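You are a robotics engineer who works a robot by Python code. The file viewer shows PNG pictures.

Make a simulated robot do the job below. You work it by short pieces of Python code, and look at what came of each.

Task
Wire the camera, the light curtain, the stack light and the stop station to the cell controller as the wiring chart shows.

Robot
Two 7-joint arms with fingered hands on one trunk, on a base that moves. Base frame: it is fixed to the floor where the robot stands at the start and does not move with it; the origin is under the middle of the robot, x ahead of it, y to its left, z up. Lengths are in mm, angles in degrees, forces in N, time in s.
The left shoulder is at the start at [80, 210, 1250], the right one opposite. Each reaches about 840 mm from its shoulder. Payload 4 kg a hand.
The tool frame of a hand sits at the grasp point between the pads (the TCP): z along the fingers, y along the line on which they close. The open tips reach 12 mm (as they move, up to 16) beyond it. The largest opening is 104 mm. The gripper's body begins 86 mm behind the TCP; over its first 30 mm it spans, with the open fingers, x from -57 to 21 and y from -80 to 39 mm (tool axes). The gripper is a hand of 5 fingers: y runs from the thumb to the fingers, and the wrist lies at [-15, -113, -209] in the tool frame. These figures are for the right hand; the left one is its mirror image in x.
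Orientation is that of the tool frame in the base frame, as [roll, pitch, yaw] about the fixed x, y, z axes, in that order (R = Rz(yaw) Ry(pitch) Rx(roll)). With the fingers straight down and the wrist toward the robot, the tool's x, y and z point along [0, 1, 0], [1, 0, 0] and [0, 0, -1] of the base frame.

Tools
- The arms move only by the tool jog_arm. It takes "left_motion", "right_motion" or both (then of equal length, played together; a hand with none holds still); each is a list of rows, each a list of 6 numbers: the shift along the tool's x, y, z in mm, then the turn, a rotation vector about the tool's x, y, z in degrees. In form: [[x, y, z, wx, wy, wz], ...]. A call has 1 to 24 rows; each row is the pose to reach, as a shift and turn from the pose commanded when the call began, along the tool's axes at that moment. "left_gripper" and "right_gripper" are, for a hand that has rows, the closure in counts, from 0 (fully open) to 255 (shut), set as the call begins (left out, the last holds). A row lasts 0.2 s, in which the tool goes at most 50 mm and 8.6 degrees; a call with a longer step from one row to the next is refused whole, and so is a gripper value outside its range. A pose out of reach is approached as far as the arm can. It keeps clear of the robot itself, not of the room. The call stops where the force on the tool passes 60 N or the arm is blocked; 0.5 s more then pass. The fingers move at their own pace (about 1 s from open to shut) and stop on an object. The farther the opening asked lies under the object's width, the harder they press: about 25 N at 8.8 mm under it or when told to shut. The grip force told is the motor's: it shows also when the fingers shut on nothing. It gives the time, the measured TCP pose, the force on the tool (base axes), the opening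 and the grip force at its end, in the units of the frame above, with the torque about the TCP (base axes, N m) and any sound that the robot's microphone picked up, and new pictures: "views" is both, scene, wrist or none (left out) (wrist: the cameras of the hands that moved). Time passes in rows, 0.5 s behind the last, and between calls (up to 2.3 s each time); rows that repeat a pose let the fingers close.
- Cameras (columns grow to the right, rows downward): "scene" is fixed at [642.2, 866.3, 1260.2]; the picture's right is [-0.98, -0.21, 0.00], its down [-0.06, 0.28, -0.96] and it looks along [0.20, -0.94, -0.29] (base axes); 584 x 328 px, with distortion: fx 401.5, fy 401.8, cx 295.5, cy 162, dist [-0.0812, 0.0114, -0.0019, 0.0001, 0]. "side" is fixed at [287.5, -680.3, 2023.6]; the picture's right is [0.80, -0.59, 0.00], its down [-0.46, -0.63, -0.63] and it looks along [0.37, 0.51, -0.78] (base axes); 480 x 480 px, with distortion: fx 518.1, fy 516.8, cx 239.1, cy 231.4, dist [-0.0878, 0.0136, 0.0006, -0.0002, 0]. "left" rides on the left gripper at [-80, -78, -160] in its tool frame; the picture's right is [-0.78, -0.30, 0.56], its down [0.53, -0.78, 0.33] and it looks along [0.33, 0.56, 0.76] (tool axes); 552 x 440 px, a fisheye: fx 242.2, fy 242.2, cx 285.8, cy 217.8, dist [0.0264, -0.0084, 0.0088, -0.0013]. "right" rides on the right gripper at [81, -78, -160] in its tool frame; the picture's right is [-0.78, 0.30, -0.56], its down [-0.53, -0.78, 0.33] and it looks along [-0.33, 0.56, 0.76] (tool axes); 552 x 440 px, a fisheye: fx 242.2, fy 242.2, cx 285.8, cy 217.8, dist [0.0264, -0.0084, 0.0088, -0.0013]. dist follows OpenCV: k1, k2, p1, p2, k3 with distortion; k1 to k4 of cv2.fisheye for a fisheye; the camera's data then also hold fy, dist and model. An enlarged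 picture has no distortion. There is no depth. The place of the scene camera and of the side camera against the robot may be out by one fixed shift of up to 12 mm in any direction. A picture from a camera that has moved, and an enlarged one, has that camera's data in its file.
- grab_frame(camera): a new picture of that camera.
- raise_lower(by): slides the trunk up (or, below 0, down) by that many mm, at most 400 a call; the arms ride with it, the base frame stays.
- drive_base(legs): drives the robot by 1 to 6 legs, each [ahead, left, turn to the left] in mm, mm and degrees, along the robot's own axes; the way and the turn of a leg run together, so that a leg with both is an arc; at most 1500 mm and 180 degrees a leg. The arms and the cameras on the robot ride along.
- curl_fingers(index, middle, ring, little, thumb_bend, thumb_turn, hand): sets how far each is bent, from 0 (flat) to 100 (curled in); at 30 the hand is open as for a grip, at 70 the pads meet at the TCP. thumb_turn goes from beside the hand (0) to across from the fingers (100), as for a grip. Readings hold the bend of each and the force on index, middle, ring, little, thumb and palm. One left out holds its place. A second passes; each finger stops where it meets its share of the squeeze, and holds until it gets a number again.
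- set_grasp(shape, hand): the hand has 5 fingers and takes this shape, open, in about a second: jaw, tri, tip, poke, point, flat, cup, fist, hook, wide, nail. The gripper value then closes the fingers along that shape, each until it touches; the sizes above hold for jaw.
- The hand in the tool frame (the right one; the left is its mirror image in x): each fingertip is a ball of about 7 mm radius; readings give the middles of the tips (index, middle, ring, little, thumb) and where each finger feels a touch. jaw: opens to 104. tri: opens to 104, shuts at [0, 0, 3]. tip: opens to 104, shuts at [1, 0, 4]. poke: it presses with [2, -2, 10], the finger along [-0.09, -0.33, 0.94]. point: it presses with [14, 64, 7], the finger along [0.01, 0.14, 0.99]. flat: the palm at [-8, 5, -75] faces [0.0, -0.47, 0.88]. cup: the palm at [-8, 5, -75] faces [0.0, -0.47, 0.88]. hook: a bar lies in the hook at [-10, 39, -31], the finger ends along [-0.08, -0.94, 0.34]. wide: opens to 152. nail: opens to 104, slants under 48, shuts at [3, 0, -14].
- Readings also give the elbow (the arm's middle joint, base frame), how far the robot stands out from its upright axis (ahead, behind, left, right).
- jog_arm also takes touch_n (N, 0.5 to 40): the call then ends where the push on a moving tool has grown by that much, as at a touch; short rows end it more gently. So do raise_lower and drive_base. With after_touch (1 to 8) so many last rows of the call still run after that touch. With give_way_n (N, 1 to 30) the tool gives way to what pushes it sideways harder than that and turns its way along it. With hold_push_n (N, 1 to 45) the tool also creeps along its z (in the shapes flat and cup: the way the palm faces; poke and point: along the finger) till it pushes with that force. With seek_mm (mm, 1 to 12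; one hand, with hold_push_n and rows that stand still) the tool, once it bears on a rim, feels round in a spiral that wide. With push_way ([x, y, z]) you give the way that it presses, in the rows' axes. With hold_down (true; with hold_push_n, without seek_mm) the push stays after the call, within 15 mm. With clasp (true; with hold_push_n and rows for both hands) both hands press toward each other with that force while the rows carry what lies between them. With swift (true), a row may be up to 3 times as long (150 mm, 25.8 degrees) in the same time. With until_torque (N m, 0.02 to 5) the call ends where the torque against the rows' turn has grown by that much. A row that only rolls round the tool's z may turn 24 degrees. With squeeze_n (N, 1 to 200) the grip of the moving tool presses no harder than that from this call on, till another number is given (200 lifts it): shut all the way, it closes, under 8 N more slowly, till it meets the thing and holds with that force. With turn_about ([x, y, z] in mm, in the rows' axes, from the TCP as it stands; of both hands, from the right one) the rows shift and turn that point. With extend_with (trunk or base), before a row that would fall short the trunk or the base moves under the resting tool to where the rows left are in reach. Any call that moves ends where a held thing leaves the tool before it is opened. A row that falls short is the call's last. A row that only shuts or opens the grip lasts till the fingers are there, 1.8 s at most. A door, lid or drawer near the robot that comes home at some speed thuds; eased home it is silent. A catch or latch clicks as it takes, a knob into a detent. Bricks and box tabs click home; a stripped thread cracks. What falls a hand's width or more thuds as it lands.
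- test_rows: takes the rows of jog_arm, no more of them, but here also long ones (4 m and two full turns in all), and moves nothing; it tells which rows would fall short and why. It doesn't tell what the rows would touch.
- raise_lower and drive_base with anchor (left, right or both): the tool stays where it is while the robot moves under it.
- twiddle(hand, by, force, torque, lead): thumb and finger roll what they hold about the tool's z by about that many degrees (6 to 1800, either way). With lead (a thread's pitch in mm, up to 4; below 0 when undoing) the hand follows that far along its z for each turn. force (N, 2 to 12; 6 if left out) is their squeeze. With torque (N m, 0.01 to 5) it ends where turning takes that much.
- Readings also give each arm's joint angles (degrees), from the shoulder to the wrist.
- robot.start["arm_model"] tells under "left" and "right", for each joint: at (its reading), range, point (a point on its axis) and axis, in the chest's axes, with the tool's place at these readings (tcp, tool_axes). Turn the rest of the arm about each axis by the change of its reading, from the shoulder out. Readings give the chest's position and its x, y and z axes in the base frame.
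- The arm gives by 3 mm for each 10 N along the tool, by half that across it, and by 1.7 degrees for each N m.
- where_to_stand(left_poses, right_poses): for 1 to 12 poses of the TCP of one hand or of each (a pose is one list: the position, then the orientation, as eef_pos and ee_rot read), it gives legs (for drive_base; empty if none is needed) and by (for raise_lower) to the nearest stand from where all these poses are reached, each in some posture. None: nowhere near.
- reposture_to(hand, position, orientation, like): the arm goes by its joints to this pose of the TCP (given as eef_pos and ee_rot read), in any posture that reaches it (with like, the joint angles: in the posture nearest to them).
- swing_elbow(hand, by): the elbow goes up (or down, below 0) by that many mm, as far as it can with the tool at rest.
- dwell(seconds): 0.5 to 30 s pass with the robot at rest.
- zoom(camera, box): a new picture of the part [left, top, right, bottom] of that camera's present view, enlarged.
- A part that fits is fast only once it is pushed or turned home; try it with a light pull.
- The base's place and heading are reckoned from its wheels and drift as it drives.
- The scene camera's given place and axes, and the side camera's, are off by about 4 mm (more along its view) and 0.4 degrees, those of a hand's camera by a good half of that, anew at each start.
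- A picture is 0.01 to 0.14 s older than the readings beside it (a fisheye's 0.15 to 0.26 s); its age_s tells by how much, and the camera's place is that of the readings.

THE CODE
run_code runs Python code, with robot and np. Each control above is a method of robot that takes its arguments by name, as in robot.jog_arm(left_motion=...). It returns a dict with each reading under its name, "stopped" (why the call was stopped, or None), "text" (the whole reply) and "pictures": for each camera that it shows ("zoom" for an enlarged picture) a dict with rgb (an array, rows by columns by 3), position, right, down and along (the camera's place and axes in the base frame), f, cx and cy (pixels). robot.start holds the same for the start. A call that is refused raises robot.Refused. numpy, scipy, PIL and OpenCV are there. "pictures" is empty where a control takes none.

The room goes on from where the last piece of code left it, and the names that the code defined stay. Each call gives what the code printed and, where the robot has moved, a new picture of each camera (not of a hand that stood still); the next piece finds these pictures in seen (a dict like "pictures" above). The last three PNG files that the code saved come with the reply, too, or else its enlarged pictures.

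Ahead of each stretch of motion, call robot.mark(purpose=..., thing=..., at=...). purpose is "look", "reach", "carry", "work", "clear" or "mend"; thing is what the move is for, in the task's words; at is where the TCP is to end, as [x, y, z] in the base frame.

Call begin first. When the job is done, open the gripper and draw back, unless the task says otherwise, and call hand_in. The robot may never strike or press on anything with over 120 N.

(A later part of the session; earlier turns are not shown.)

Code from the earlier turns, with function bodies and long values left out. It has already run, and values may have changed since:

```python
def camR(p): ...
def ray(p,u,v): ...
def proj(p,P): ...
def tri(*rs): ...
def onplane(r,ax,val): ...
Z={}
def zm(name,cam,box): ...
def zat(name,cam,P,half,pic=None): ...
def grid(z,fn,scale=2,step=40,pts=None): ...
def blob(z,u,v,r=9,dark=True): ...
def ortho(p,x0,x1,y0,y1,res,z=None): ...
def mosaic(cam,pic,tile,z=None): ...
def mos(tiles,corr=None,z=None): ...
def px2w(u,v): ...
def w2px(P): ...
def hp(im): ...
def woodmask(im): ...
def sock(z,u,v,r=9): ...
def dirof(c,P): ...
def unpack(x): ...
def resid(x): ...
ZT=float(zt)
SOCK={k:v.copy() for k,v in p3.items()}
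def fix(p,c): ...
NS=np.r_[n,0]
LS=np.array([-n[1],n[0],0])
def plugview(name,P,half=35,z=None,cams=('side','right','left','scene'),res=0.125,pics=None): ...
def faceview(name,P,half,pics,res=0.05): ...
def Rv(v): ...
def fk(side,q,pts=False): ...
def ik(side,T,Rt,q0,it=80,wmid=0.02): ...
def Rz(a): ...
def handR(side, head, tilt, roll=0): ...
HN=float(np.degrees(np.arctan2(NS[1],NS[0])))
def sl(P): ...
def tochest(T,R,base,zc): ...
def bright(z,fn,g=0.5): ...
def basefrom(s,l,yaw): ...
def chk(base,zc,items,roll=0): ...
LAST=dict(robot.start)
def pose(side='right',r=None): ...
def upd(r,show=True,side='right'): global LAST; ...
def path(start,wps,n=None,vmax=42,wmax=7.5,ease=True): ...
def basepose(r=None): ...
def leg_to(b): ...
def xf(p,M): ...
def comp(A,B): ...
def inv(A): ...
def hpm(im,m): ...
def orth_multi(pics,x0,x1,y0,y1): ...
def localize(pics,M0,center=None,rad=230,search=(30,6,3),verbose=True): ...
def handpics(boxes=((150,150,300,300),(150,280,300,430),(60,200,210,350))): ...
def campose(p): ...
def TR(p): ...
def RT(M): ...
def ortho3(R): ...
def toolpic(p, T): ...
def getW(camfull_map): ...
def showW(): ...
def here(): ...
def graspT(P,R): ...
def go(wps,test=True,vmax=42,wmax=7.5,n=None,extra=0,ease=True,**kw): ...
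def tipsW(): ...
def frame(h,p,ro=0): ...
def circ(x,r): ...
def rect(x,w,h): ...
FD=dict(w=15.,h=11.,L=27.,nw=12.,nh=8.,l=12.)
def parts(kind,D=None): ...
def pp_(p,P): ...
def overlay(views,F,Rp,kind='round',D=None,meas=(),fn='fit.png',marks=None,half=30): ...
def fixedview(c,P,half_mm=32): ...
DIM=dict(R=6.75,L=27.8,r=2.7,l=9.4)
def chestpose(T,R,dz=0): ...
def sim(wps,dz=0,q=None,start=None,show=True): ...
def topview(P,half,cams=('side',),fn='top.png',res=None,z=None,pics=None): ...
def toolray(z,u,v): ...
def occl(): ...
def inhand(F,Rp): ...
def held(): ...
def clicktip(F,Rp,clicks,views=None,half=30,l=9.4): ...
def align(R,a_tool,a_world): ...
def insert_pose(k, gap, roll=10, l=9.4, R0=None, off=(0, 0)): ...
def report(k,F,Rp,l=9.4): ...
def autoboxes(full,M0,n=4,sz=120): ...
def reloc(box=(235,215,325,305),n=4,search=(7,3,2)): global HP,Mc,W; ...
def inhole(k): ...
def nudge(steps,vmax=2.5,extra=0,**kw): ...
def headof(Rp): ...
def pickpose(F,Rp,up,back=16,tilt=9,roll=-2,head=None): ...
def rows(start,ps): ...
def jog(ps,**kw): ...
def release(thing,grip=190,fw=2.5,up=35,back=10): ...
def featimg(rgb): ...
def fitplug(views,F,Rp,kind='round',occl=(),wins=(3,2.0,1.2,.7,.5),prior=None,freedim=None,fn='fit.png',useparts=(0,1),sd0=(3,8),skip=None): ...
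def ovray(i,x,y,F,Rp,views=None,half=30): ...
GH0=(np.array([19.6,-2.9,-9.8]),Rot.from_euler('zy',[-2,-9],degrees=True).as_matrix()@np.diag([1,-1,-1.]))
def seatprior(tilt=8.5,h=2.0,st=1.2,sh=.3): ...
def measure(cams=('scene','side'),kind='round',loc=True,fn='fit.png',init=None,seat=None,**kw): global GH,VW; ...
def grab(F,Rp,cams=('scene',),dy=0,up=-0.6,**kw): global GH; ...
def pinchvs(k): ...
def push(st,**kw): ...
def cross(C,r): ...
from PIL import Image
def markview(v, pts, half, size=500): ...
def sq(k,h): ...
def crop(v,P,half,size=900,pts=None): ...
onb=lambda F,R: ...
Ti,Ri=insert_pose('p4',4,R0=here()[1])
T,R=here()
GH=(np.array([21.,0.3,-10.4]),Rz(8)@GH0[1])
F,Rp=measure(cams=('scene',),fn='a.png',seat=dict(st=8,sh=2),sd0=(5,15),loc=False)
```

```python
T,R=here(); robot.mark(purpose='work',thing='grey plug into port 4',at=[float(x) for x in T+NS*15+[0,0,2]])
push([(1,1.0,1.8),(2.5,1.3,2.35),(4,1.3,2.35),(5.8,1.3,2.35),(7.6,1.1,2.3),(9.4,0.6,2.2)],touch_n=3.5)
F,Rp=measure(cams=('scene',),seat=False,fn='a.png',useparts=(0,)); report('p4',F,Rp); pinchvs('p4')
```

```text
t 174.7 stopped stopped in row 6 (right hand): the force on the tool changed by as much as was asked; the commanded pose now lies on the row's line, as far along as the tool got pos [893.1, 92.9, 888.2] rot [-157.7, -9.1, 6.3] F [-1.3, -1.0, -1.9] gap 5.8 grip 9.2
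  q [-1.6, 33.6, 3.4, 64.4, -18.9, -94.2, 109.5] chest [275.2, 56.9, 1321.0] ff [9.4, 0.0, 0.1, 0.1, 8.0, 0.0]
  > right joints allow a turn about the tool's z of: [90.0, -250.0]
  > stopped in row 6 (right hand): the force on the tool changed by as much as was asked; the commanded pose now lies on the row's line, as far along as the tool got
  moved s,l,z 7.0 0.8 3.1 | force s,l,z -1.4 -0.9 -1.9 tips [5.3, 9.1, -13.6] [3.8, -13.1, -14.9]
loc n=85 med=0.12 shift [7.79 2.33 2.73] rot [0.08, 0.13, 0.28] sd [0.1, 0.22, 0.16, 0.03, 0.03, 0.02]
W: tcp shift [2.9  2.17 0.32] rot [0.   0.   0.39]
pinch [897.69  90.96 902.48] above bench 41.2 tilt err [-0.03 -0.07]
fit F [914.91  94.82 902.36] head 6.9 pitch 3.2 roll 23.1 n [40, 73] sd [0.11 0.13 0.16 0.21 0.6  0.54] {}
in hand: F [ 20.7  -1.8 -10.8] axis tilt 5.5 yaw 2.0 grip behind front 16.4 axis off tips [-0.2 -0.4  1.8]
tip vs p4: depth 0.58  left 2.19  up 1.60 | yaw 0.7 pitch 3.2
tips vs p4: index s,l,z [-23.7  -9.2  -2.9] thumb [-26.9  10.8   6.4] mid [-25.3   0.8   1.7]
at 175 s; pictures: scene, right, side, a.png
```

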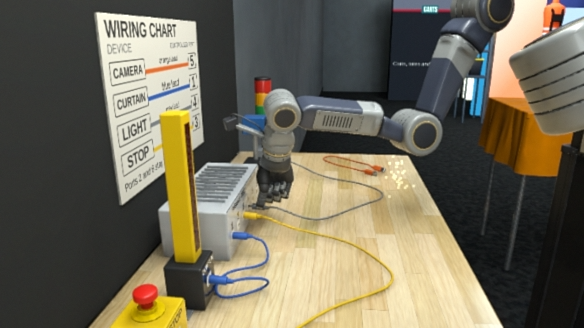

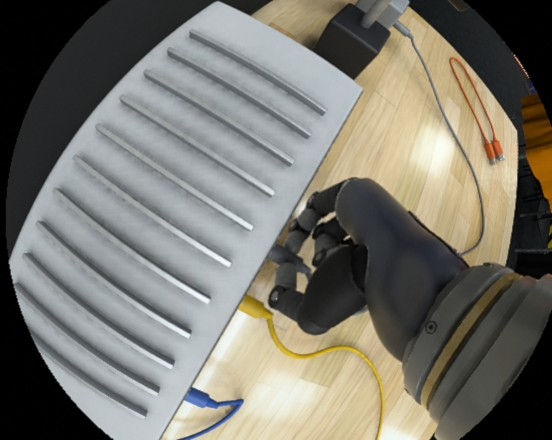

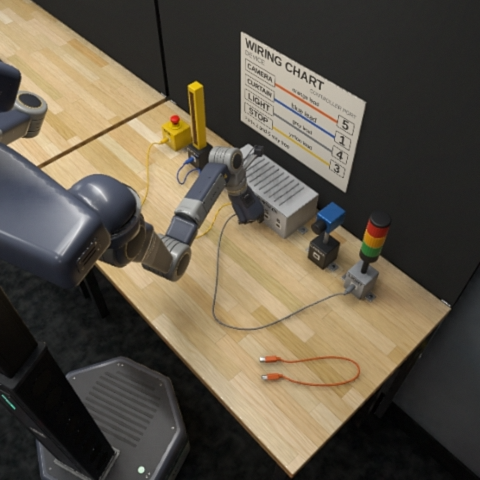

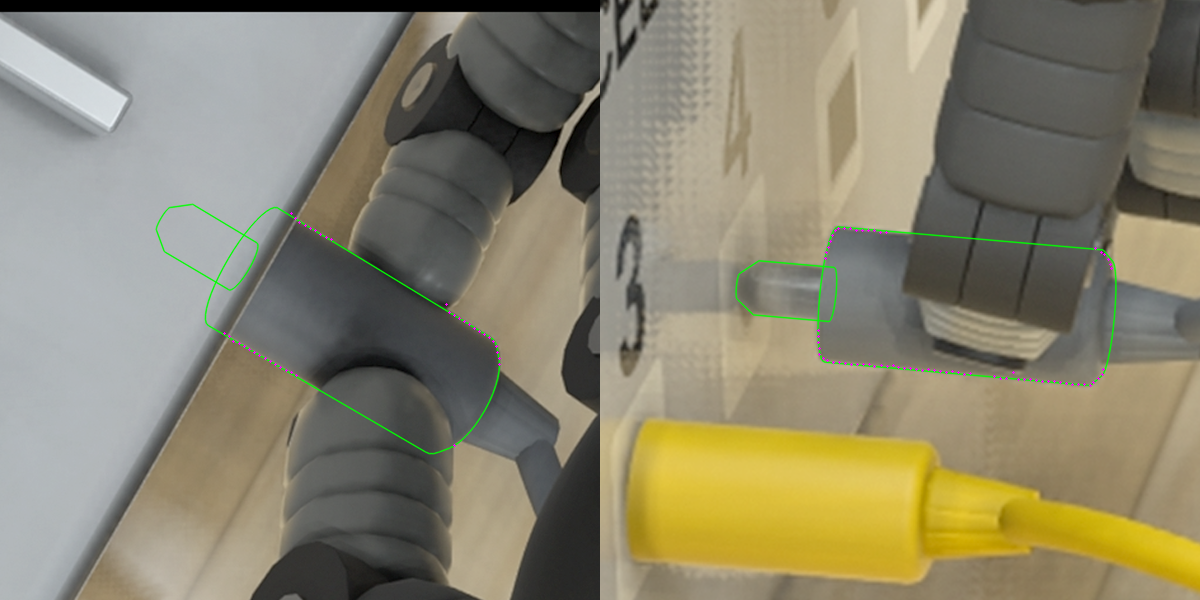

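```python
push([(-0.8,-1.0,-0.7),(-0.6,-2.0,-1.5),(0.8,-2.1,-1.5),(2.3,-2.1,-1.3),(3.8,-2.0,-0.8)],touch_n=3.5)
F,Rp=measure(cams=('scene',),seat=False,fn='a.png',useparts=(0,)); report('p4',F,Rp); pinchvs('p4')
```

```text
t 176.3 stopped stopped in row 5 (right hand): the force on the tool changed by as much as was asked; the commanded pose now lies on the row's line, as far along as the tool got pos [891.8, 92.3, 885.1] rot [-157.7, -9.2, 6.5] F [-2.5, -0.9, -0.7] gap 6.1 grip 8.7
  q [-1.3, 33.6, 3.5, 64.1, -18.9, -93.7, 109.2] chest [274.8, 57.2, 1321.0] ff [9.1, 0.0, 0.0, 0.0, 9.4, 0.1]
  > right joints allow a turn about the tool's z of: [90.0, -250.0]
  > stopped in row 5 (right hand): the force on the tool changed by as much as was asked; the commanded pose now lies on the row's line, as far along as the tool got
  moved s,l,z -1.4 -0.5 -3.1 | force s,l,z -2.6 -0.6 -0.7 tips [5.3, 9.1, -13.6] [2.3, -13.3, -15.1]
loc n=99 med=0.14 shift [7.39 0.8  2.77] rot [0.09, 0.12, 0.18] sd [0.08, 0.18, 0.13, 0.02, 0.02, 0.02]
W: tcp shift [5.39 1.32 2.02] rot [0.   0.   0.31]
pinch [898.87  89.52 901.08] above bench 39.8 tilt err [ 0.01 -0.11]
fit F [914.81  95.49 902.59] head 14.4 pitch 9.1 roll 22.5 n [36, 76] sd [0.1  0.14 0.15 0.23 0.57 0.61] {}
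in hand: F [ 20.   -4.5 -11.6] axis tilt 2.9 yaw -6.9 grip behind front 16.5 axis off tips [-0.1 -0.4  1.9]
tip vs p4: depth 0.36  left 4.07  up 2.79 | yaw 8.1 pitch 9.1
tips vs p4: index s,l,z [-22.6 -10.7  -4.3] thumb [-27.4   9.4   5. ] mid [-25.   -0.7   0.3]
at 176 s; pictures: scene, side, a.png
```

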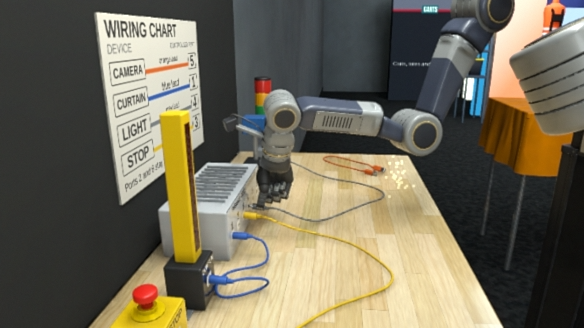

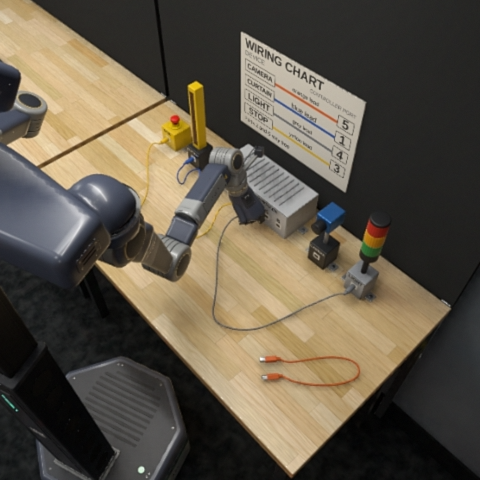

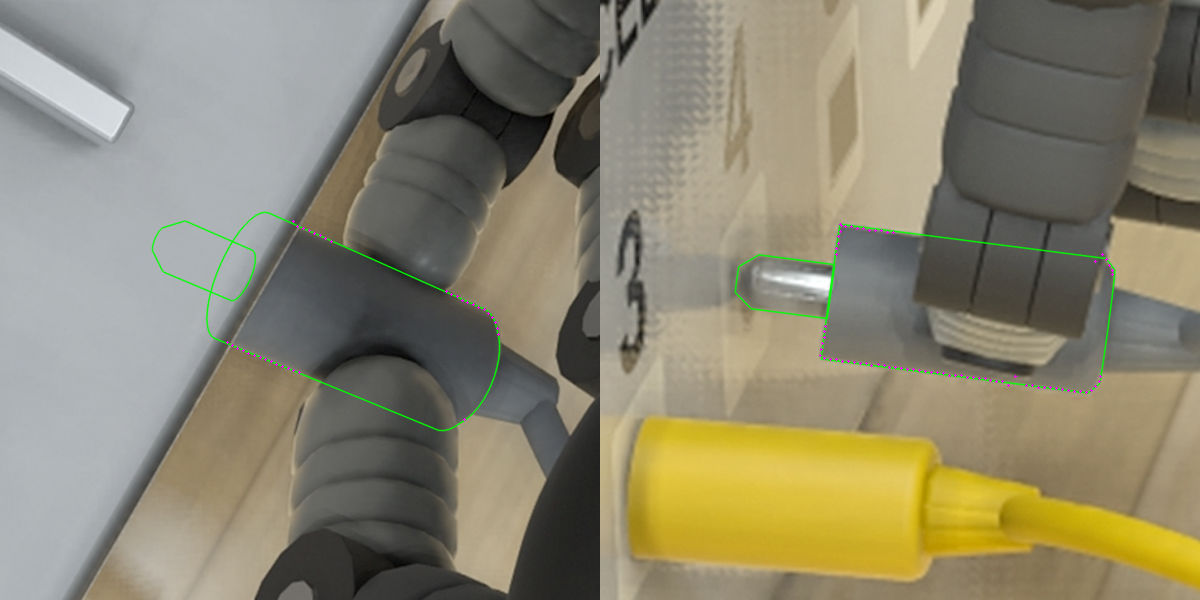

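```python
T,R=here(); robot.mark(purpose='mend',thing='grey plug, freed from the rim of port 4',at=[float(x) for x in T-NS*4])
push([(-2.5,0,0),(-4.5,0,0),(-4.5,0,0),(-4.5,0,0)])
def measure2(k,yaws=(-10,-3,4,10),cams=('scene',),**kw):
    global GH
    reloc(); T,R=here(); best=None; ft=np.array(LAST['right_fingertips']); mid=(ft[0]+ft[4])/2
    F,Rp=measure(cams=cams,fn='a.png',seat=dict(st=8,sh=2),sd0=(5,15),loc=False,**kw); report(k,F,Rp); pinchvs(k); return F,Rp
F,Rp=measure2('p4')
```

```text
t 177.4 stopped None pos [889.6, 92.5, 887.0] rot [-157.7, -9.2, 6.5] F [-0.5, -0.3, -1.0] gap 6.1 grip 8.8
  q [-1.6, 32.9, 3.5, 65.2, -18.9, -94.1, 109.4] chest [275.6, 57.3, 1321.0] ff [9.3, 0.0, 0.1, 0.0, 9.3, 0.0]
  > right joints allow a turn about the tool's z of: [90.0, -250.0]
  moved s,l,z -2.2 0.4 1.9 | force s,l,z -0.5 -0.2 -1.0 tips [5.3, 9.1, -13.6] [3.4, -13.4, -15.3]
loc n=94 med=0.18 shift [6.17 1.62 2.58] rot [-0.02, 0.13, 0.27] sd [0.09, 0.23, 0.16, 0.03, 0.03, 0.02]
W: tcp shift [ 3.73  1.1  -0.18] rot [0.  0.  0.3]
pinch [895.02  89.5  900.78] above bench 39.4 tilt err [-0.06 -0.04]
fit F [912.09  95.42 901.8 ] head 13.1 pitch 5.3 roll 22.7 n [61, 108] sd [0.1  0.1  0.09 0.21 0.41 0.48] {}
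in hand: F [ 21.   -4.1 -11.1] axis tilt 6.0 yaw -4.4 grip behind front 17.0 axis off tips [-0.2 -0.6  1.6]
tip vs p4: depth -2.26  left 4.10  up 1.38 | yaw 6.9 pitch 5.3
tips vs p4: index s,l,z [-26.5 -10.4  -4.6] thumb [-30.2   9.8   5.1] mid [-28.3  -0.3   0.2]
at 178 s; pictures: scene, right, side, a.png
```

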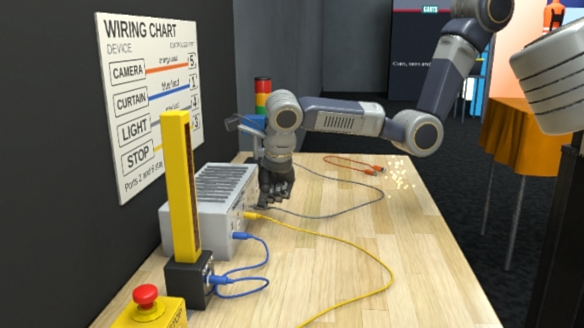

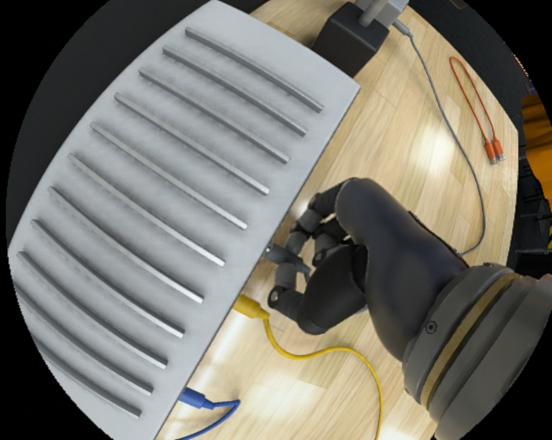

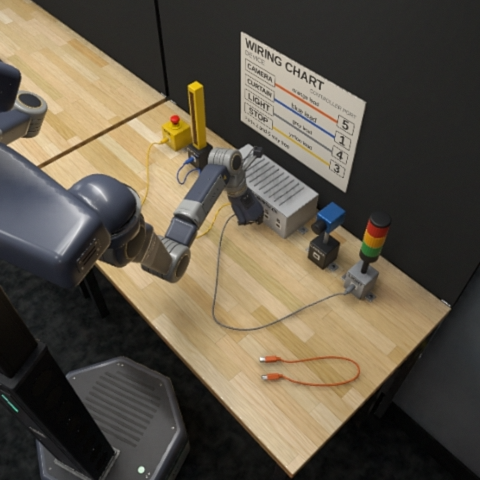

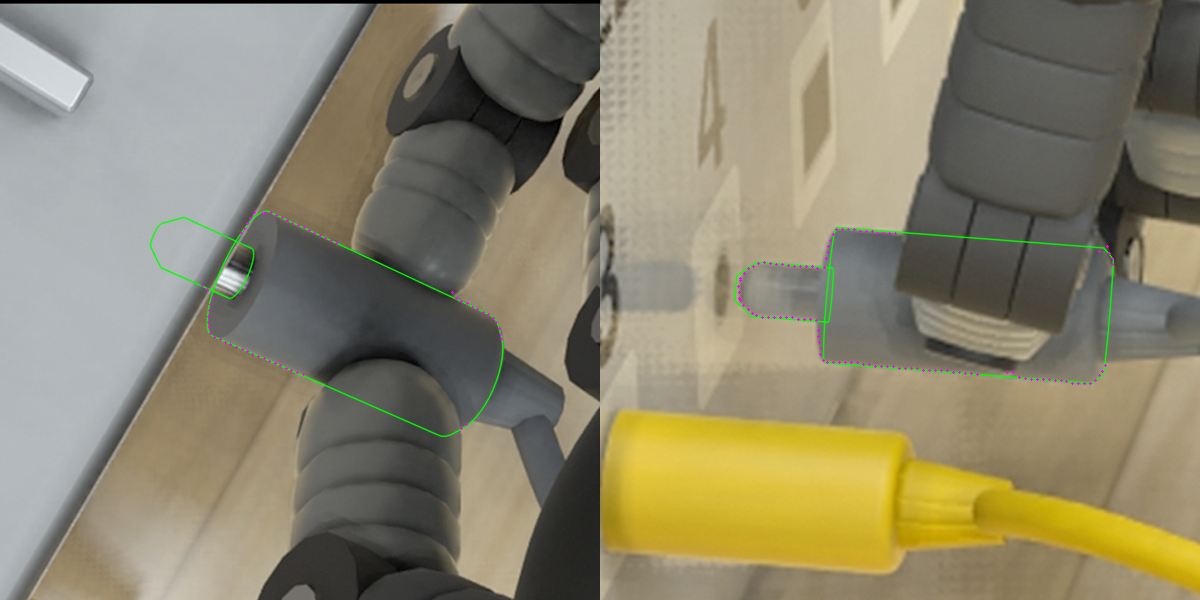

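```python
Ti,Ri=insert_pose('p4',2.0,R0=here()[1],off=(-0.4,-0.2))
robot.mark(purpose='mend',thing='grey plug, lined up with port 4',at=[float(x) for x in Ti])
go([(Ti,Ri)],vmax=2,wmax=2.5,extra=2)
F,Rp=measure2('p4'); print(LAST['right_fingertips'])
```

```text
t 179.1 stopped None pos [887.7, 90.3, 887.7] rot [-157.9, -4.0, -0.2] F [0.1, 0.0, 0.1] gap 6.5 grip 9.0
  q [-1.6, 37.7, 5.5, 58.8, -18.6, -98.9, 113.7] chest [275.5, 57.3, 1321.0] ff [8.9, 0.0, 0.1, 0.1, 9.0, 0.1]
  > right joints allow a turn about the tool's z of: [70.0, -250.0]
  rows 7 err [-1.  -1.1 -0.4] [ 0.1 -0.1  0.2]
loc n=95 med=0.11 shift [6.49 1.22 2.83] rot [0.17, 0.04, 0.29] sd [0.08, 0.23, 0.16, 0.03, 0.03, 0.02]
W: tcp shift [4.77 1.46 0.51] rot [0.   0.   0.33]
pinch [894.93  87.54 902.02] above bench 40.7 tilt err [ 0.05 -0.04]
fit F [912.23  89.22 900.2 ] head -1.0 pitch -3.8 roll 22.7 n [24, 77] sd [0.11 0.26 0.14 0.2  0.53 0.74] {}
in hand: F [ 20.5  -1.6 -10.8] axis tilt 6.8 yaw 4.0 grip behind front 18.1 axis off tips [-0.1 -0.2  1. ]
tip vs p4: depth -2.77  left -4.38  up -1.71 | yaw -7.2 pitch -3.8
tips vs p4: index s,l,z [-31.2 -10.9  -4.5] thumb [-28.7   7.9   6.3] mid [-30.   -1.5   0.9]
[[2.1, 8.2, -12.5], [-9.9, -2.4, -58.8], [-25.4, -4.2, -65.0], [-36.5, -5.2, -69.6], [3.4, -13.4, -15.3]]
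at 179 s; pictures: scene, right, side, a.png
```

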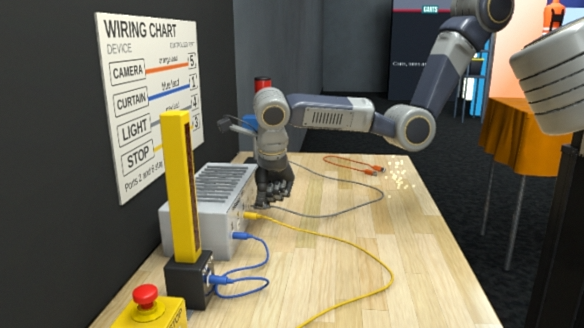

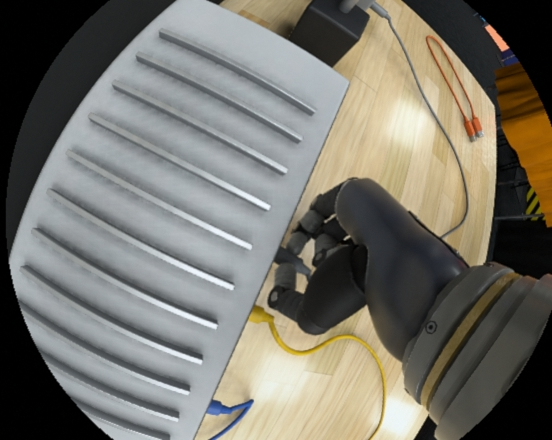

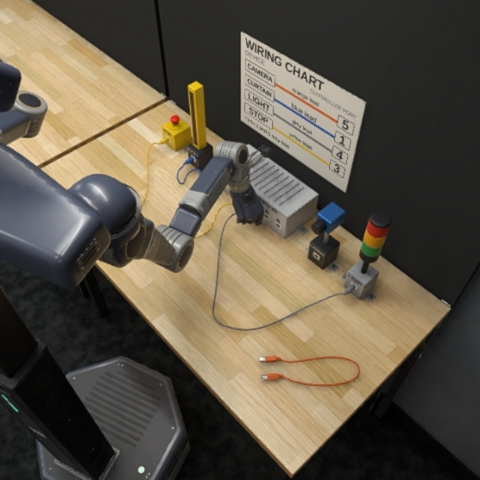

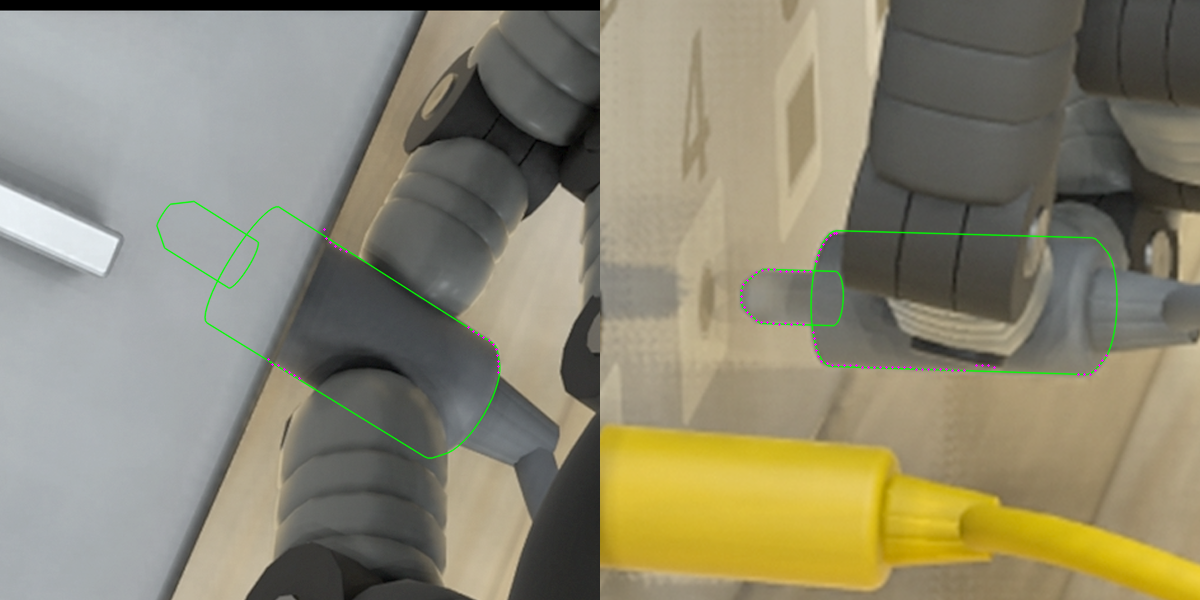

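```python
T,R=here(); robot.mark(purpose='work',thing='grey plug into port 4',at=[float(x) for x in T+NS*12+LS*1.5])
push([(0.8,2.4,1.0),(1.9,3.8,1.55),(3.3,4.0,1.6),(4.8,3.9,1.55),(6.3,3.2,1.2),(7.5,2.3,0.8)],touch_n=3.5)
F,Rp=measure(cams=('scene',),seat=False,fn='a.png',useparts=(0,),sd0=(5,15)); report('p4',F,Rp); pinchvs('p4')
```

```text
t 181.1 stopped stopped in row 6 (right hand): the force on the tool changed by as much as was asked; the commanded pose now lies on the row's line, as far along as the tool got pos [893.9, 92.7, 887.9] rot [-157.9, -4.0, -0.1] F [-1.3, 0.3, -0.2] gap 6.5 grip 9.6
  q [-1.6, 39.1, 5.5, 56.8, -18.8, -98.2, 113.9] chest [275.2, 57.3, 1321.0] ff [8.7, 0.1, 0.0, 0.1, 9.0, 0.0]
  > right joints allow a turn about the tool's z of: [70.0, -230.0]
  > stopped in row 6 (right hand): the force on the tool changed by as much as was asked; the commanded pose now lies on the row's line, as far along as the tool got
  moved s,l,z 6.4 1.8 0.2 | force s,l,z -1.3 0.4 -0.2 tips [2.1, 8.2, -12.5] [3.0, -13.1, -14.4]
loc n=96 med=0.11 shift [7.03 2.5  2.78] rot [0.11, 0.15, 0.25] sd [0.07, 0.19, 0.14, 0.02, 0.02, 0.02]
W: tcp shift [4.33 2.08 1.05] rot [0.   0.   0.21]
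pinch [900.68  90.55 902.76] above bench 41.4 tilt err [-0.04  0.02]
fit F [917.33  92.29 900.86] head 0.3 pitch -2.7 roll 22.8 n [12, 40] sd [0.15 1.1  0.54 0.24 1.43 2.63] {}
in hand: F [ 19.9  -1.6 -10.7] axis tilt 6.3 yaw 2.4 grip behind front 17.5 axis off tips [-0.1  0.1  0.8]
tip vs p4: depth 2.66  left -1.67  up -0.88 | yaw -5.9 pitch -2.7
tips vs p4: index s,l,z [-25.2  -8.6  -3.7] thumb [-23.   10.3   6.1] mid [-24.1   0.9   1.2]
at 181 s; pictures: scene, right, side, a.png
```

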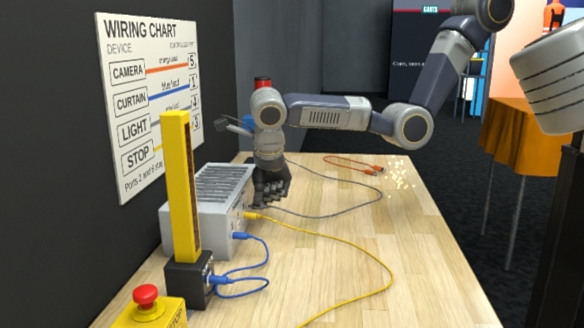

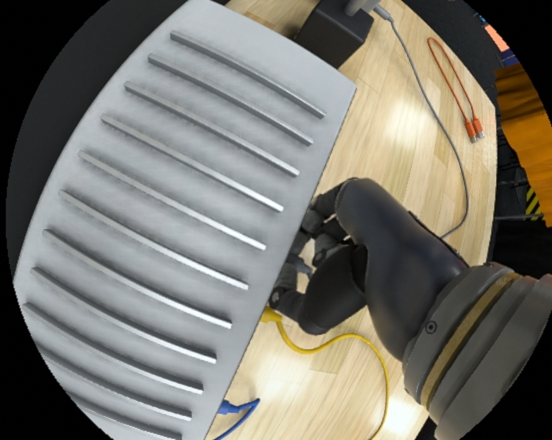

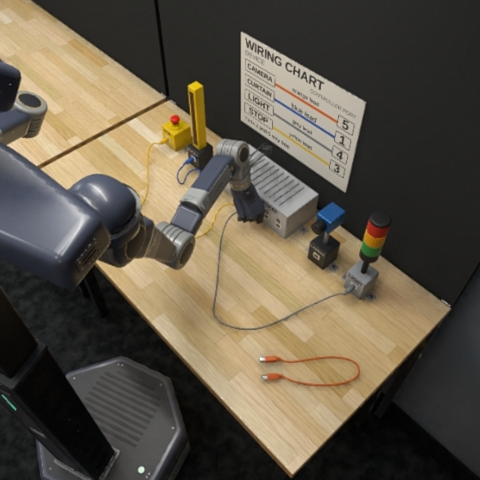

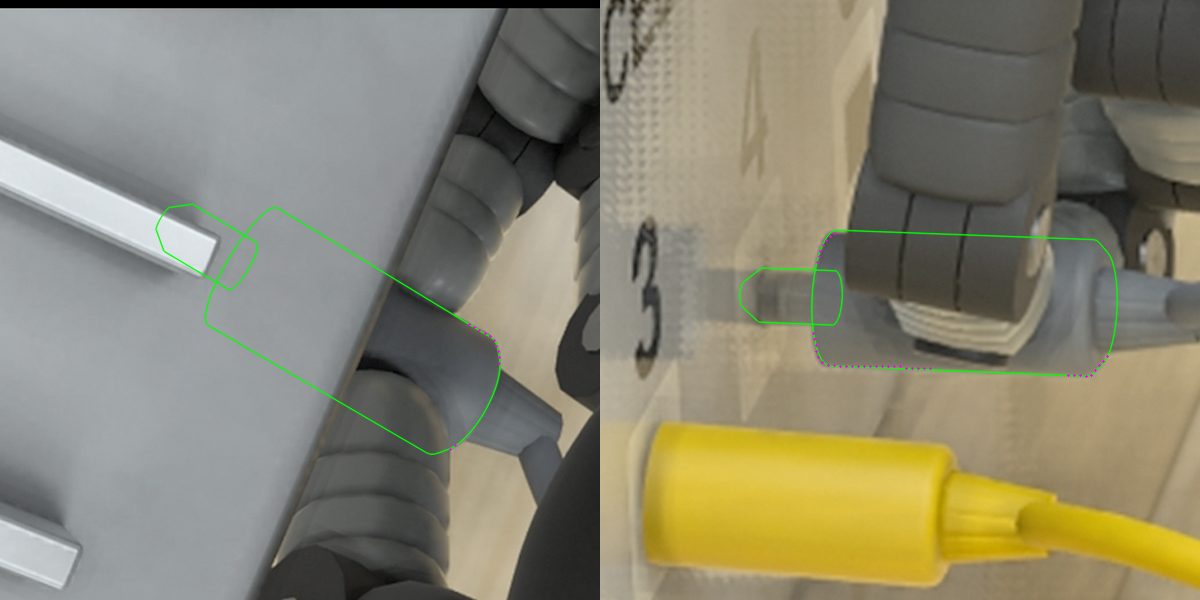

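```python
push([(0.6,-.6,-.2),(1.2,-1.0,-.4),(2.5,-1.0,-.4),(4.3,-1.0,-.4),(6.3,-1.0,-.3),(8.3,-.9,-.2),(10.3,-.8,-.1),(12.3,-.7,0),(14.3,-.6,.1)],right_gripper=255,squeeze_n=15,touch_n=17)
reloc(); pinchvs('p4')
F,Rp=fitplug([fixedview('scene',SOCK['p4']-NS*10)],SOCK['p4']-NS*1,frame(HN,0),useparts=(0,),occl=occl(),prior=inhole('p4'),fn='a.png'); report('p4',F,Rp)
```

```text
t 183.4 stopped None pos [904.1, 93.6, 887.7] rot [-158.0, -3.7, -0.2] F [-14.3, -3.2, 1.1] gap 5.8 grip 15.0
  q [-0.9, 41.7, 5.5, 52.2, -18.9, -96.7, 114.0] chest [272.2, 55.2, 1321.1] ff [20.5, 0.0, 0.1, 0.1, 17.5, 0.1]
  > right joints allow a turn about the tool's z of: [50.0, -220.0]
  > heard: snap
  moved s,l,z 10.2 -0.2 -0.2 | force s,l,z -14.6 -1.7 1.1 tips [10.4, 8.9, -12.9] [1.8, -12.9, -16.3]
loc n=92 med=0.11 shift [7.3  1.09 4.08] rot [0.2, -0.03, 0.33] sd [0.07, 0.19, 0.14, 0.02, 0.02, 0.02]
W: tcp shift [4.97 1.96 0.88] rot [0.  0.  0.2]
pinch [911.58  91.36 902.39] above bench 41.1 tilt err [ 0.01 -0.19]
tips vs p4: index s,l,z [ -6.2 -10.6  -3.4] thumb [-13.4   9.2   7.3] mid [-9.8 -0.7  1.9]
fit F [924.49  93.86 901.14] head 6.9 pitch 1.6 roll 0.3 n [71] sd [0.37 0.45 0.25 0.25 2.26 4.98] {}
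tip vs p4: depth 10.01  left 0.21  up 0.11 | yaw 0.8 pitch 1.6
at 183 s; pictures: scene, right, side, a.png
```

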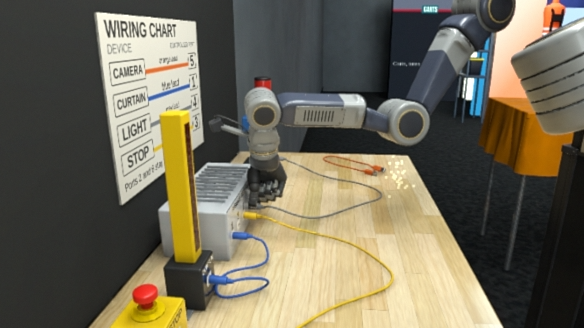

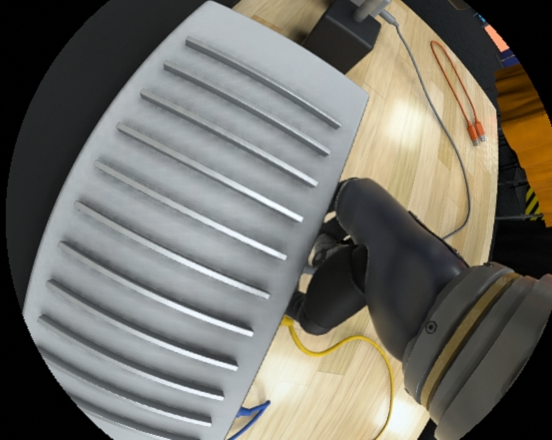

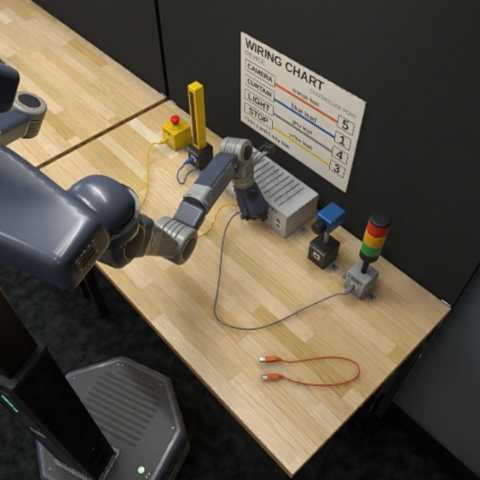

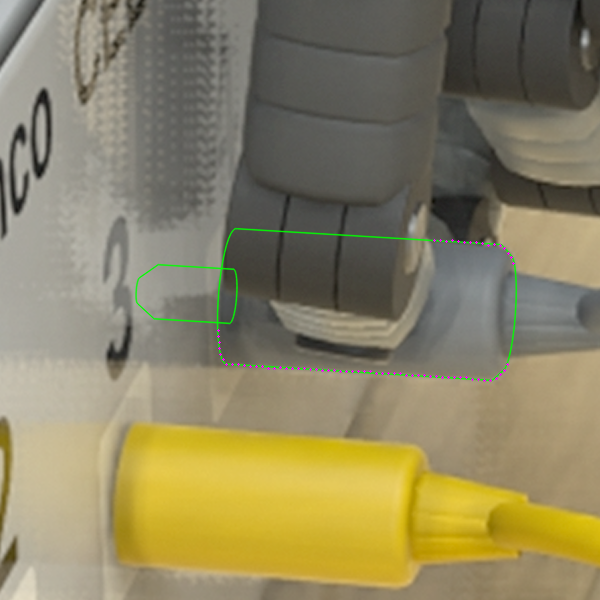

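```python
T,R=here(); robot.mark(purpose='work',thing='light pull on the grey plug in port 4',at=[float(x) for x in T-NS*4])
nudge([(-10,-0.3,-0.4)],vmax=3,extra=1)
F,Rp=fitplug([fixedview('scene',SOCK['p4']-NS*10)],SOCK['p4'],frame(HN,0),useparts=(0,),occl=occl(),prior=inhole('p4'),fn='a.png'); report('p4',F,Rp)
```

```text
t 184.5 stopped None pos [902.3, 94.6, 888.3] rot [-157.8, -4.2, 0.0] F [4.9, 1.6, -0.4] gap 5.5 grip 15.5
  q [-1.2, 40.3, 5.5, 55.0, -18.9, -97.3, 113.7] chest [275.3, 55.8, 1320.9] ff [14.1, 0.0, 0.0, 0.0, 14.8, 0.0]
  > right joints allow a turn about the tool's z of: [60.0, -230.0]
  rows 5 err [8.1 2.4 1. ] [ 0.2 -0.5  0.2]
  moved s,l,z -1.7 1.2 0.6 | force s,l,z 5.0 1.1 -0.4 tips [3.6, 9.0, -13.4] [5.0, -13.6, -14.7]
fit F [924.22  93.81 901.15] head 5.2 pitch -0.1 roll 0.0 n [55] sd [0.43 0.45 0.25 0.32 2.58 5.55] {}
tip vs p4: depth 9.73  left -0.10  up -0.16 | yaw -1.0 pitch -0.1
at 185 s; pictures: scene, side, a.png
```

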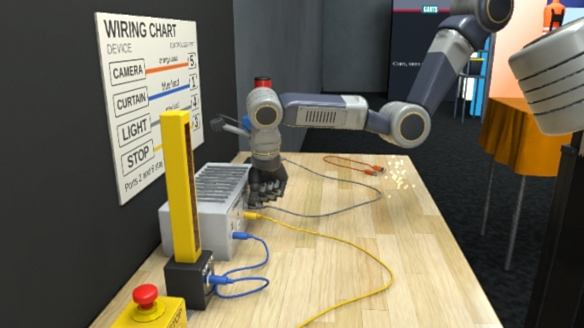

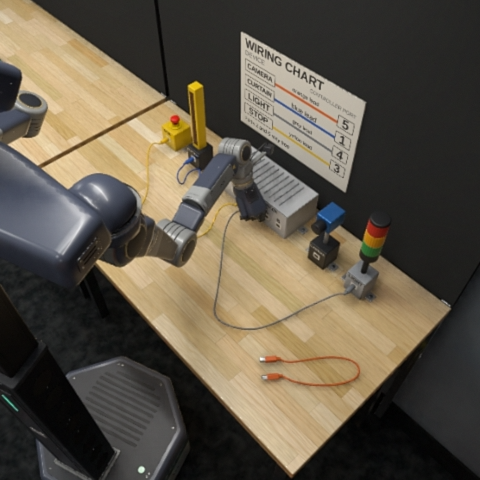

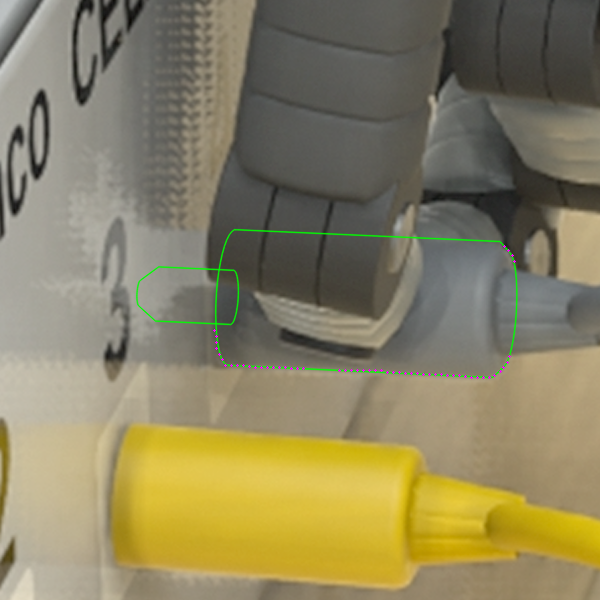

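```python
print(FD, DIM); print([k for k in Z.keys()])
PO=np.array([664,-310,ZT+7])
vs=[fixedview('side',PO,55),fixedview('scene',PO,55)]
Image.fromarray(np.hstack([crop(v,PO,52,900)[0] for v in vs])).save('b.png')
print([v['rgb'].shape for v in vs])
```

```text
{'w': 15.0, 'h': 11.0, 'L': 27.0, 'nw': 12.0, 'nh': 8.0, 'l': 12.0} {'R': 6.75, 'L': 27.8, 'r': 2.7, 'l': 9.4}
['s_ports', 'r_ports', 'l_ports', 'r_cam', 'l_cam', 's_cam', 'r_stop', 'c_stop', 'c_ports', 'r_plugs', 'l_plugs', 'r_grey', 'r_cross', 'l_cross', 'c_cross', 's_stop', 'yelside', 'yelright', 'yelleft', 'bluside', 'bluright', 'bluleft', 'oraside', 'oraright', 'oraleft', 'greside', 'greright', 'grescene', 't', 'or_scene_0', 'or_scene_1', 'or_left_0', 'or_left_1', 'a', 'b', 'tips']
[(480, 480, 3), (327, 584, 3)]
at 185 s; pictures: b.png
```

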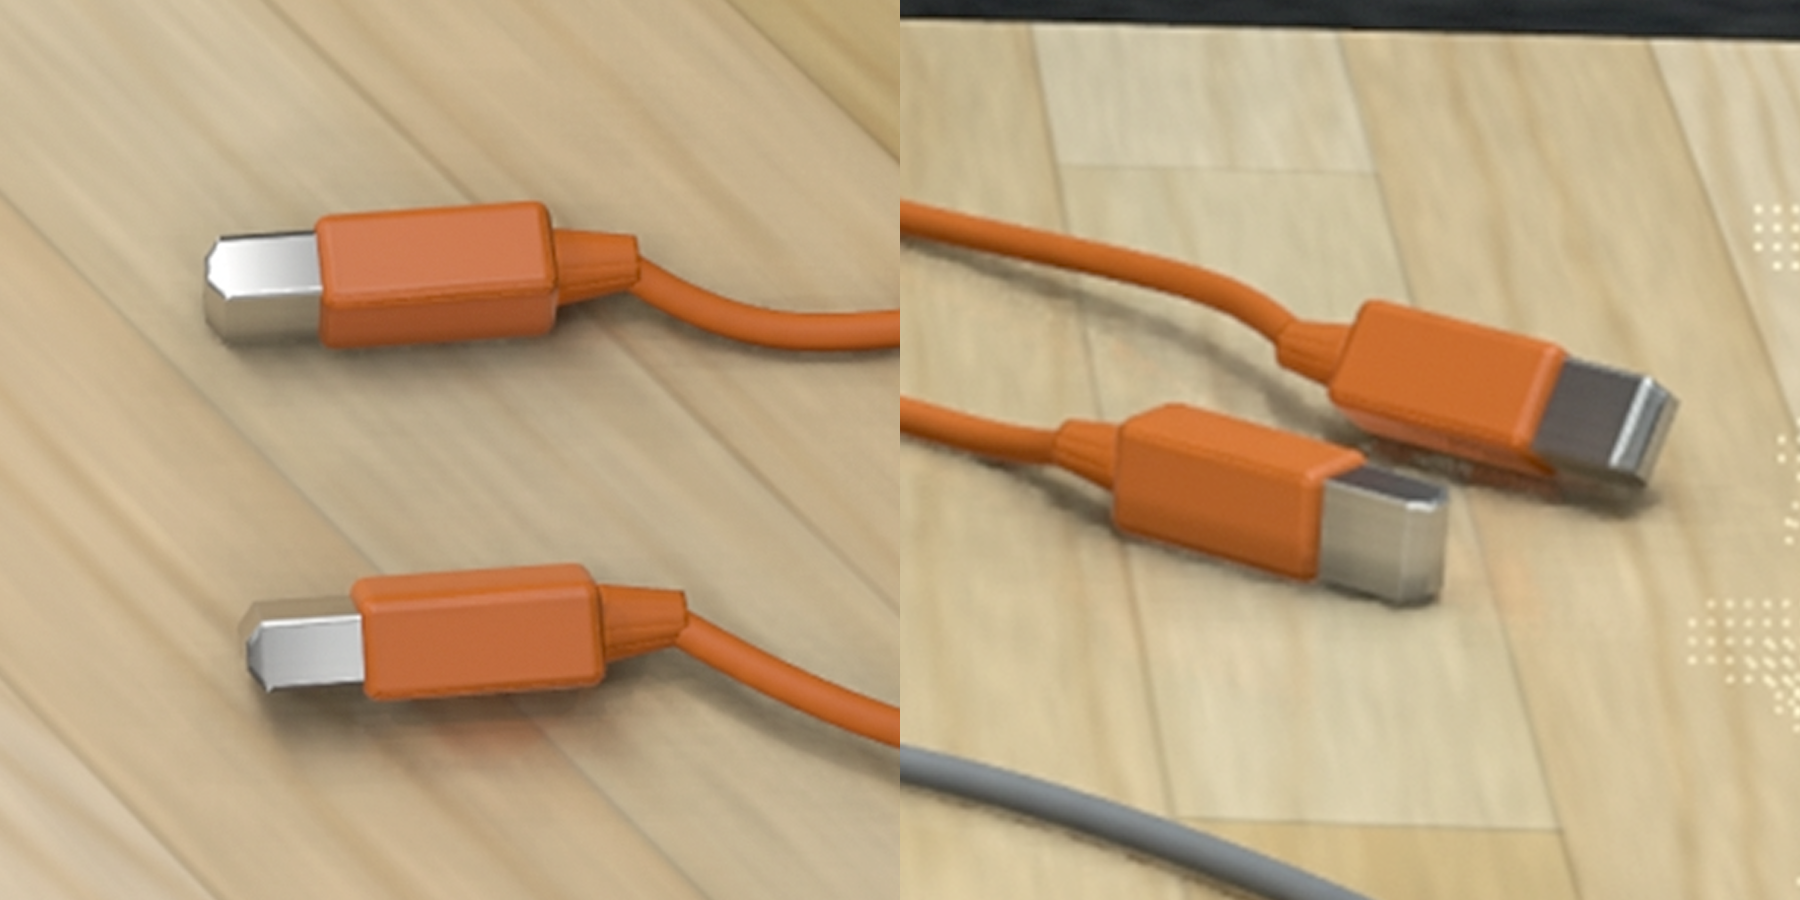

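```python
FD.update(w=14.5,h=11.5,L=27,nw=12,nh=8,l=13)
P1=np.array([664.6,-284.8,ZT+7.3]); P2=np.array([641.6,-321.8,ZT+8.5])
V1=[fixedview('side',P1,35),fixedview('scene',P1,35)]; V2=[fixedview('side',P2,35),fixedview('scene',P2,35)]
fdm=['w','h','L','nw','nh','l']
FO1,RO1=fitplug(V1,P1,frame(148,0,90),kind='flat',freedim=fdm,fn='a.png',sd0=(5,15))
FO2,RO2=fitplug(V2,P2,frame(148,0,55),kind='flat',freedim=fdm,fn='b.png',sd0=(5,15))
```

```text
fit F [ 664.64 -284.97  868.24] head 147.9 pitch -0.4 roll 91.0 n [160, 154] sd [0.18 0.12 0.06 1.12 0.71 0.22 0.14 0.17 0.24 0.26 0.36 0.26] {'w': 13.01, 'h': 11.27, 'L': 26.84, 'nw': 14.67, 'nh': 5.96, 'l': 13.3}
fit F [ 640.72 -322.58  870.36] head 148.3 pitch 0.1 roll 50.8 n [147, 145] sd [0.17 0.13 0.07 1.52 0.96 0.31 0.13 0.26 0.25 0.24 0.44 0.25] {'w': 12.92, 'h': 10.61, 'L': 26.99, 'nw': 11.71, 'nh': 5.99, 'l': 11.78}
at 185 s; pictures: a.png, b.png
```

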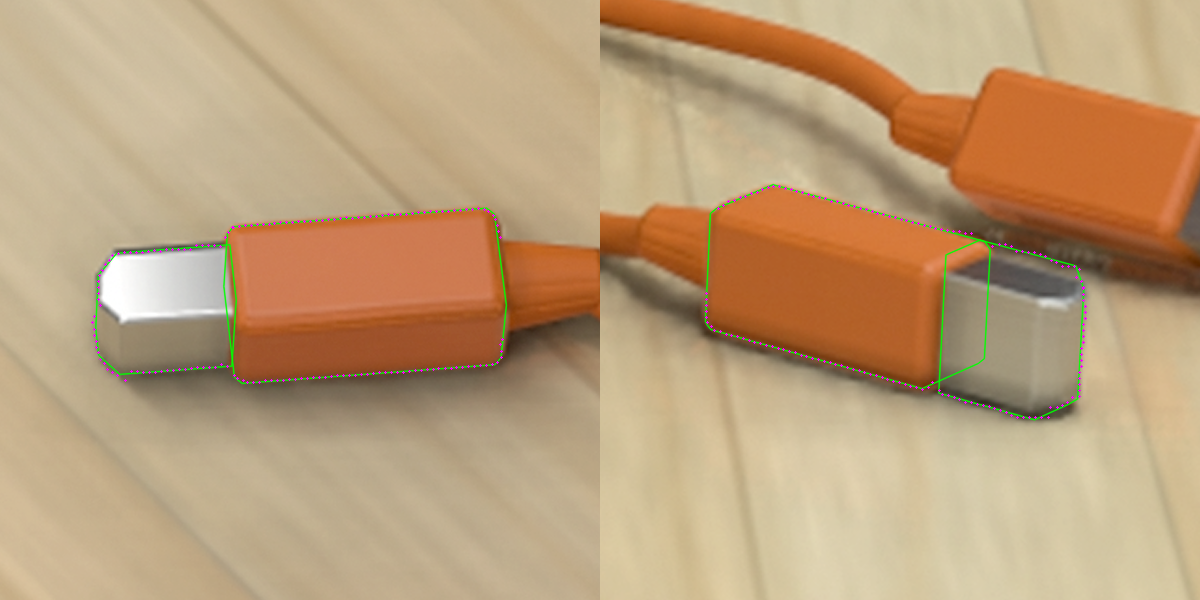

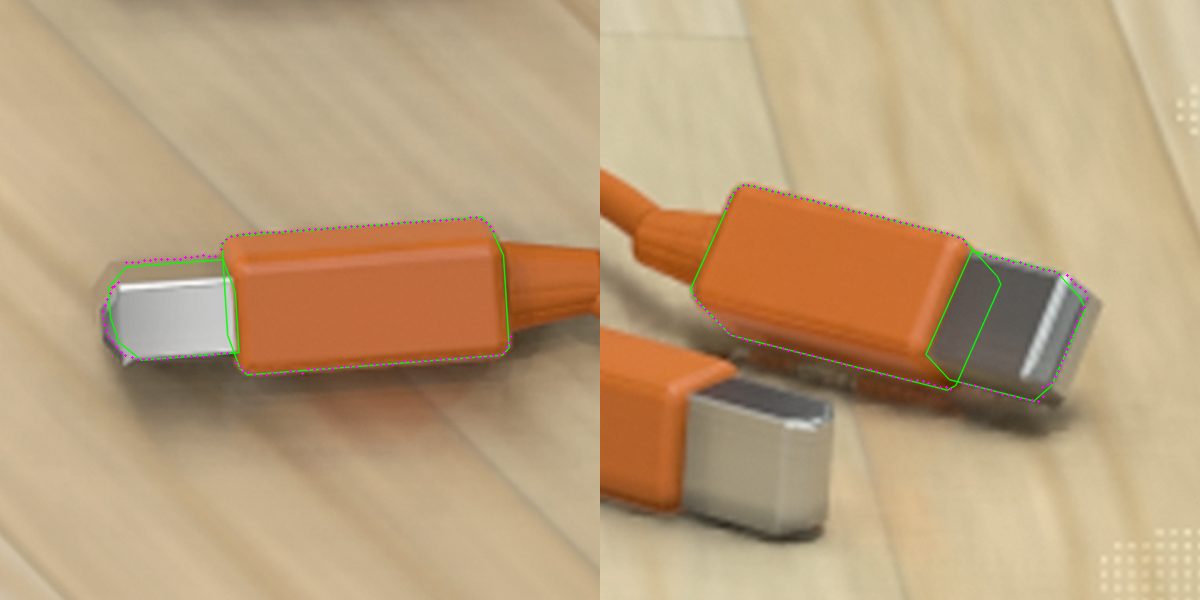

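```python
print([j['range'] for j in robot.start['arm_model']['right']['joints']] if 'joints' in robot.start['arm_model']['right'] else robot.start['arm_model']['right'])
FD.update(w=13.0,h=11.2,L=26.9,nw=12.4,nh=7.6,l=13.3)
im=Z['tips']['rgb']; Image.fromarray(im).resize((im.shape[1]*2,im.shape[0]*2),Image.LANCZOS).save('b.png')
topview(np.array([760,-230,ZT]),290,cams=('side',),fn='a.png')
```

```text
{'at': [55.74, 79.2, -31.19, 99.14, 62.25, -115.46, 18.47], 'range': [[-107.0, 107.0], [-66.0, 124.0], [-147.0, 147.0], [2.0, 147.0], [-164.0, 164.0], [-115.0, 115.0], [-172.0, 172.0]], 'point': [[76.2, -208.1, 70.6], [76.4, -208.2, 0.6], [126.3, -281.3, -16.0], [232.2, -455.0, -71.6], [260.1, -411.9, 12.0], [346.0, -353.3, 187.4], [388.4, -353.4, 131.7]], 'axis': [[0.0029, -0.0015, -1.0], [-0.8265, -0.5629, -0.0015], [0.5535, -0.8121, -0.1846], [-0.6538, -0.561, 0.5077], [0.4214, 0.2873, 0.8601], [0.2518, -0.9483, 0.1934], [0.6054, -0.0016, -0.7959]], 'slides': [False, False, False, False, False, False, False], 'tcp': [460.5, -338.7, -21.3], 'tool_axes': [[0.0003, 1.0, -0.0017], [1.0, -0.0003, 0.0046], [0.0046, -0.0017, -1.0]]}
at 185 s; pictures: b.png, a.png
```

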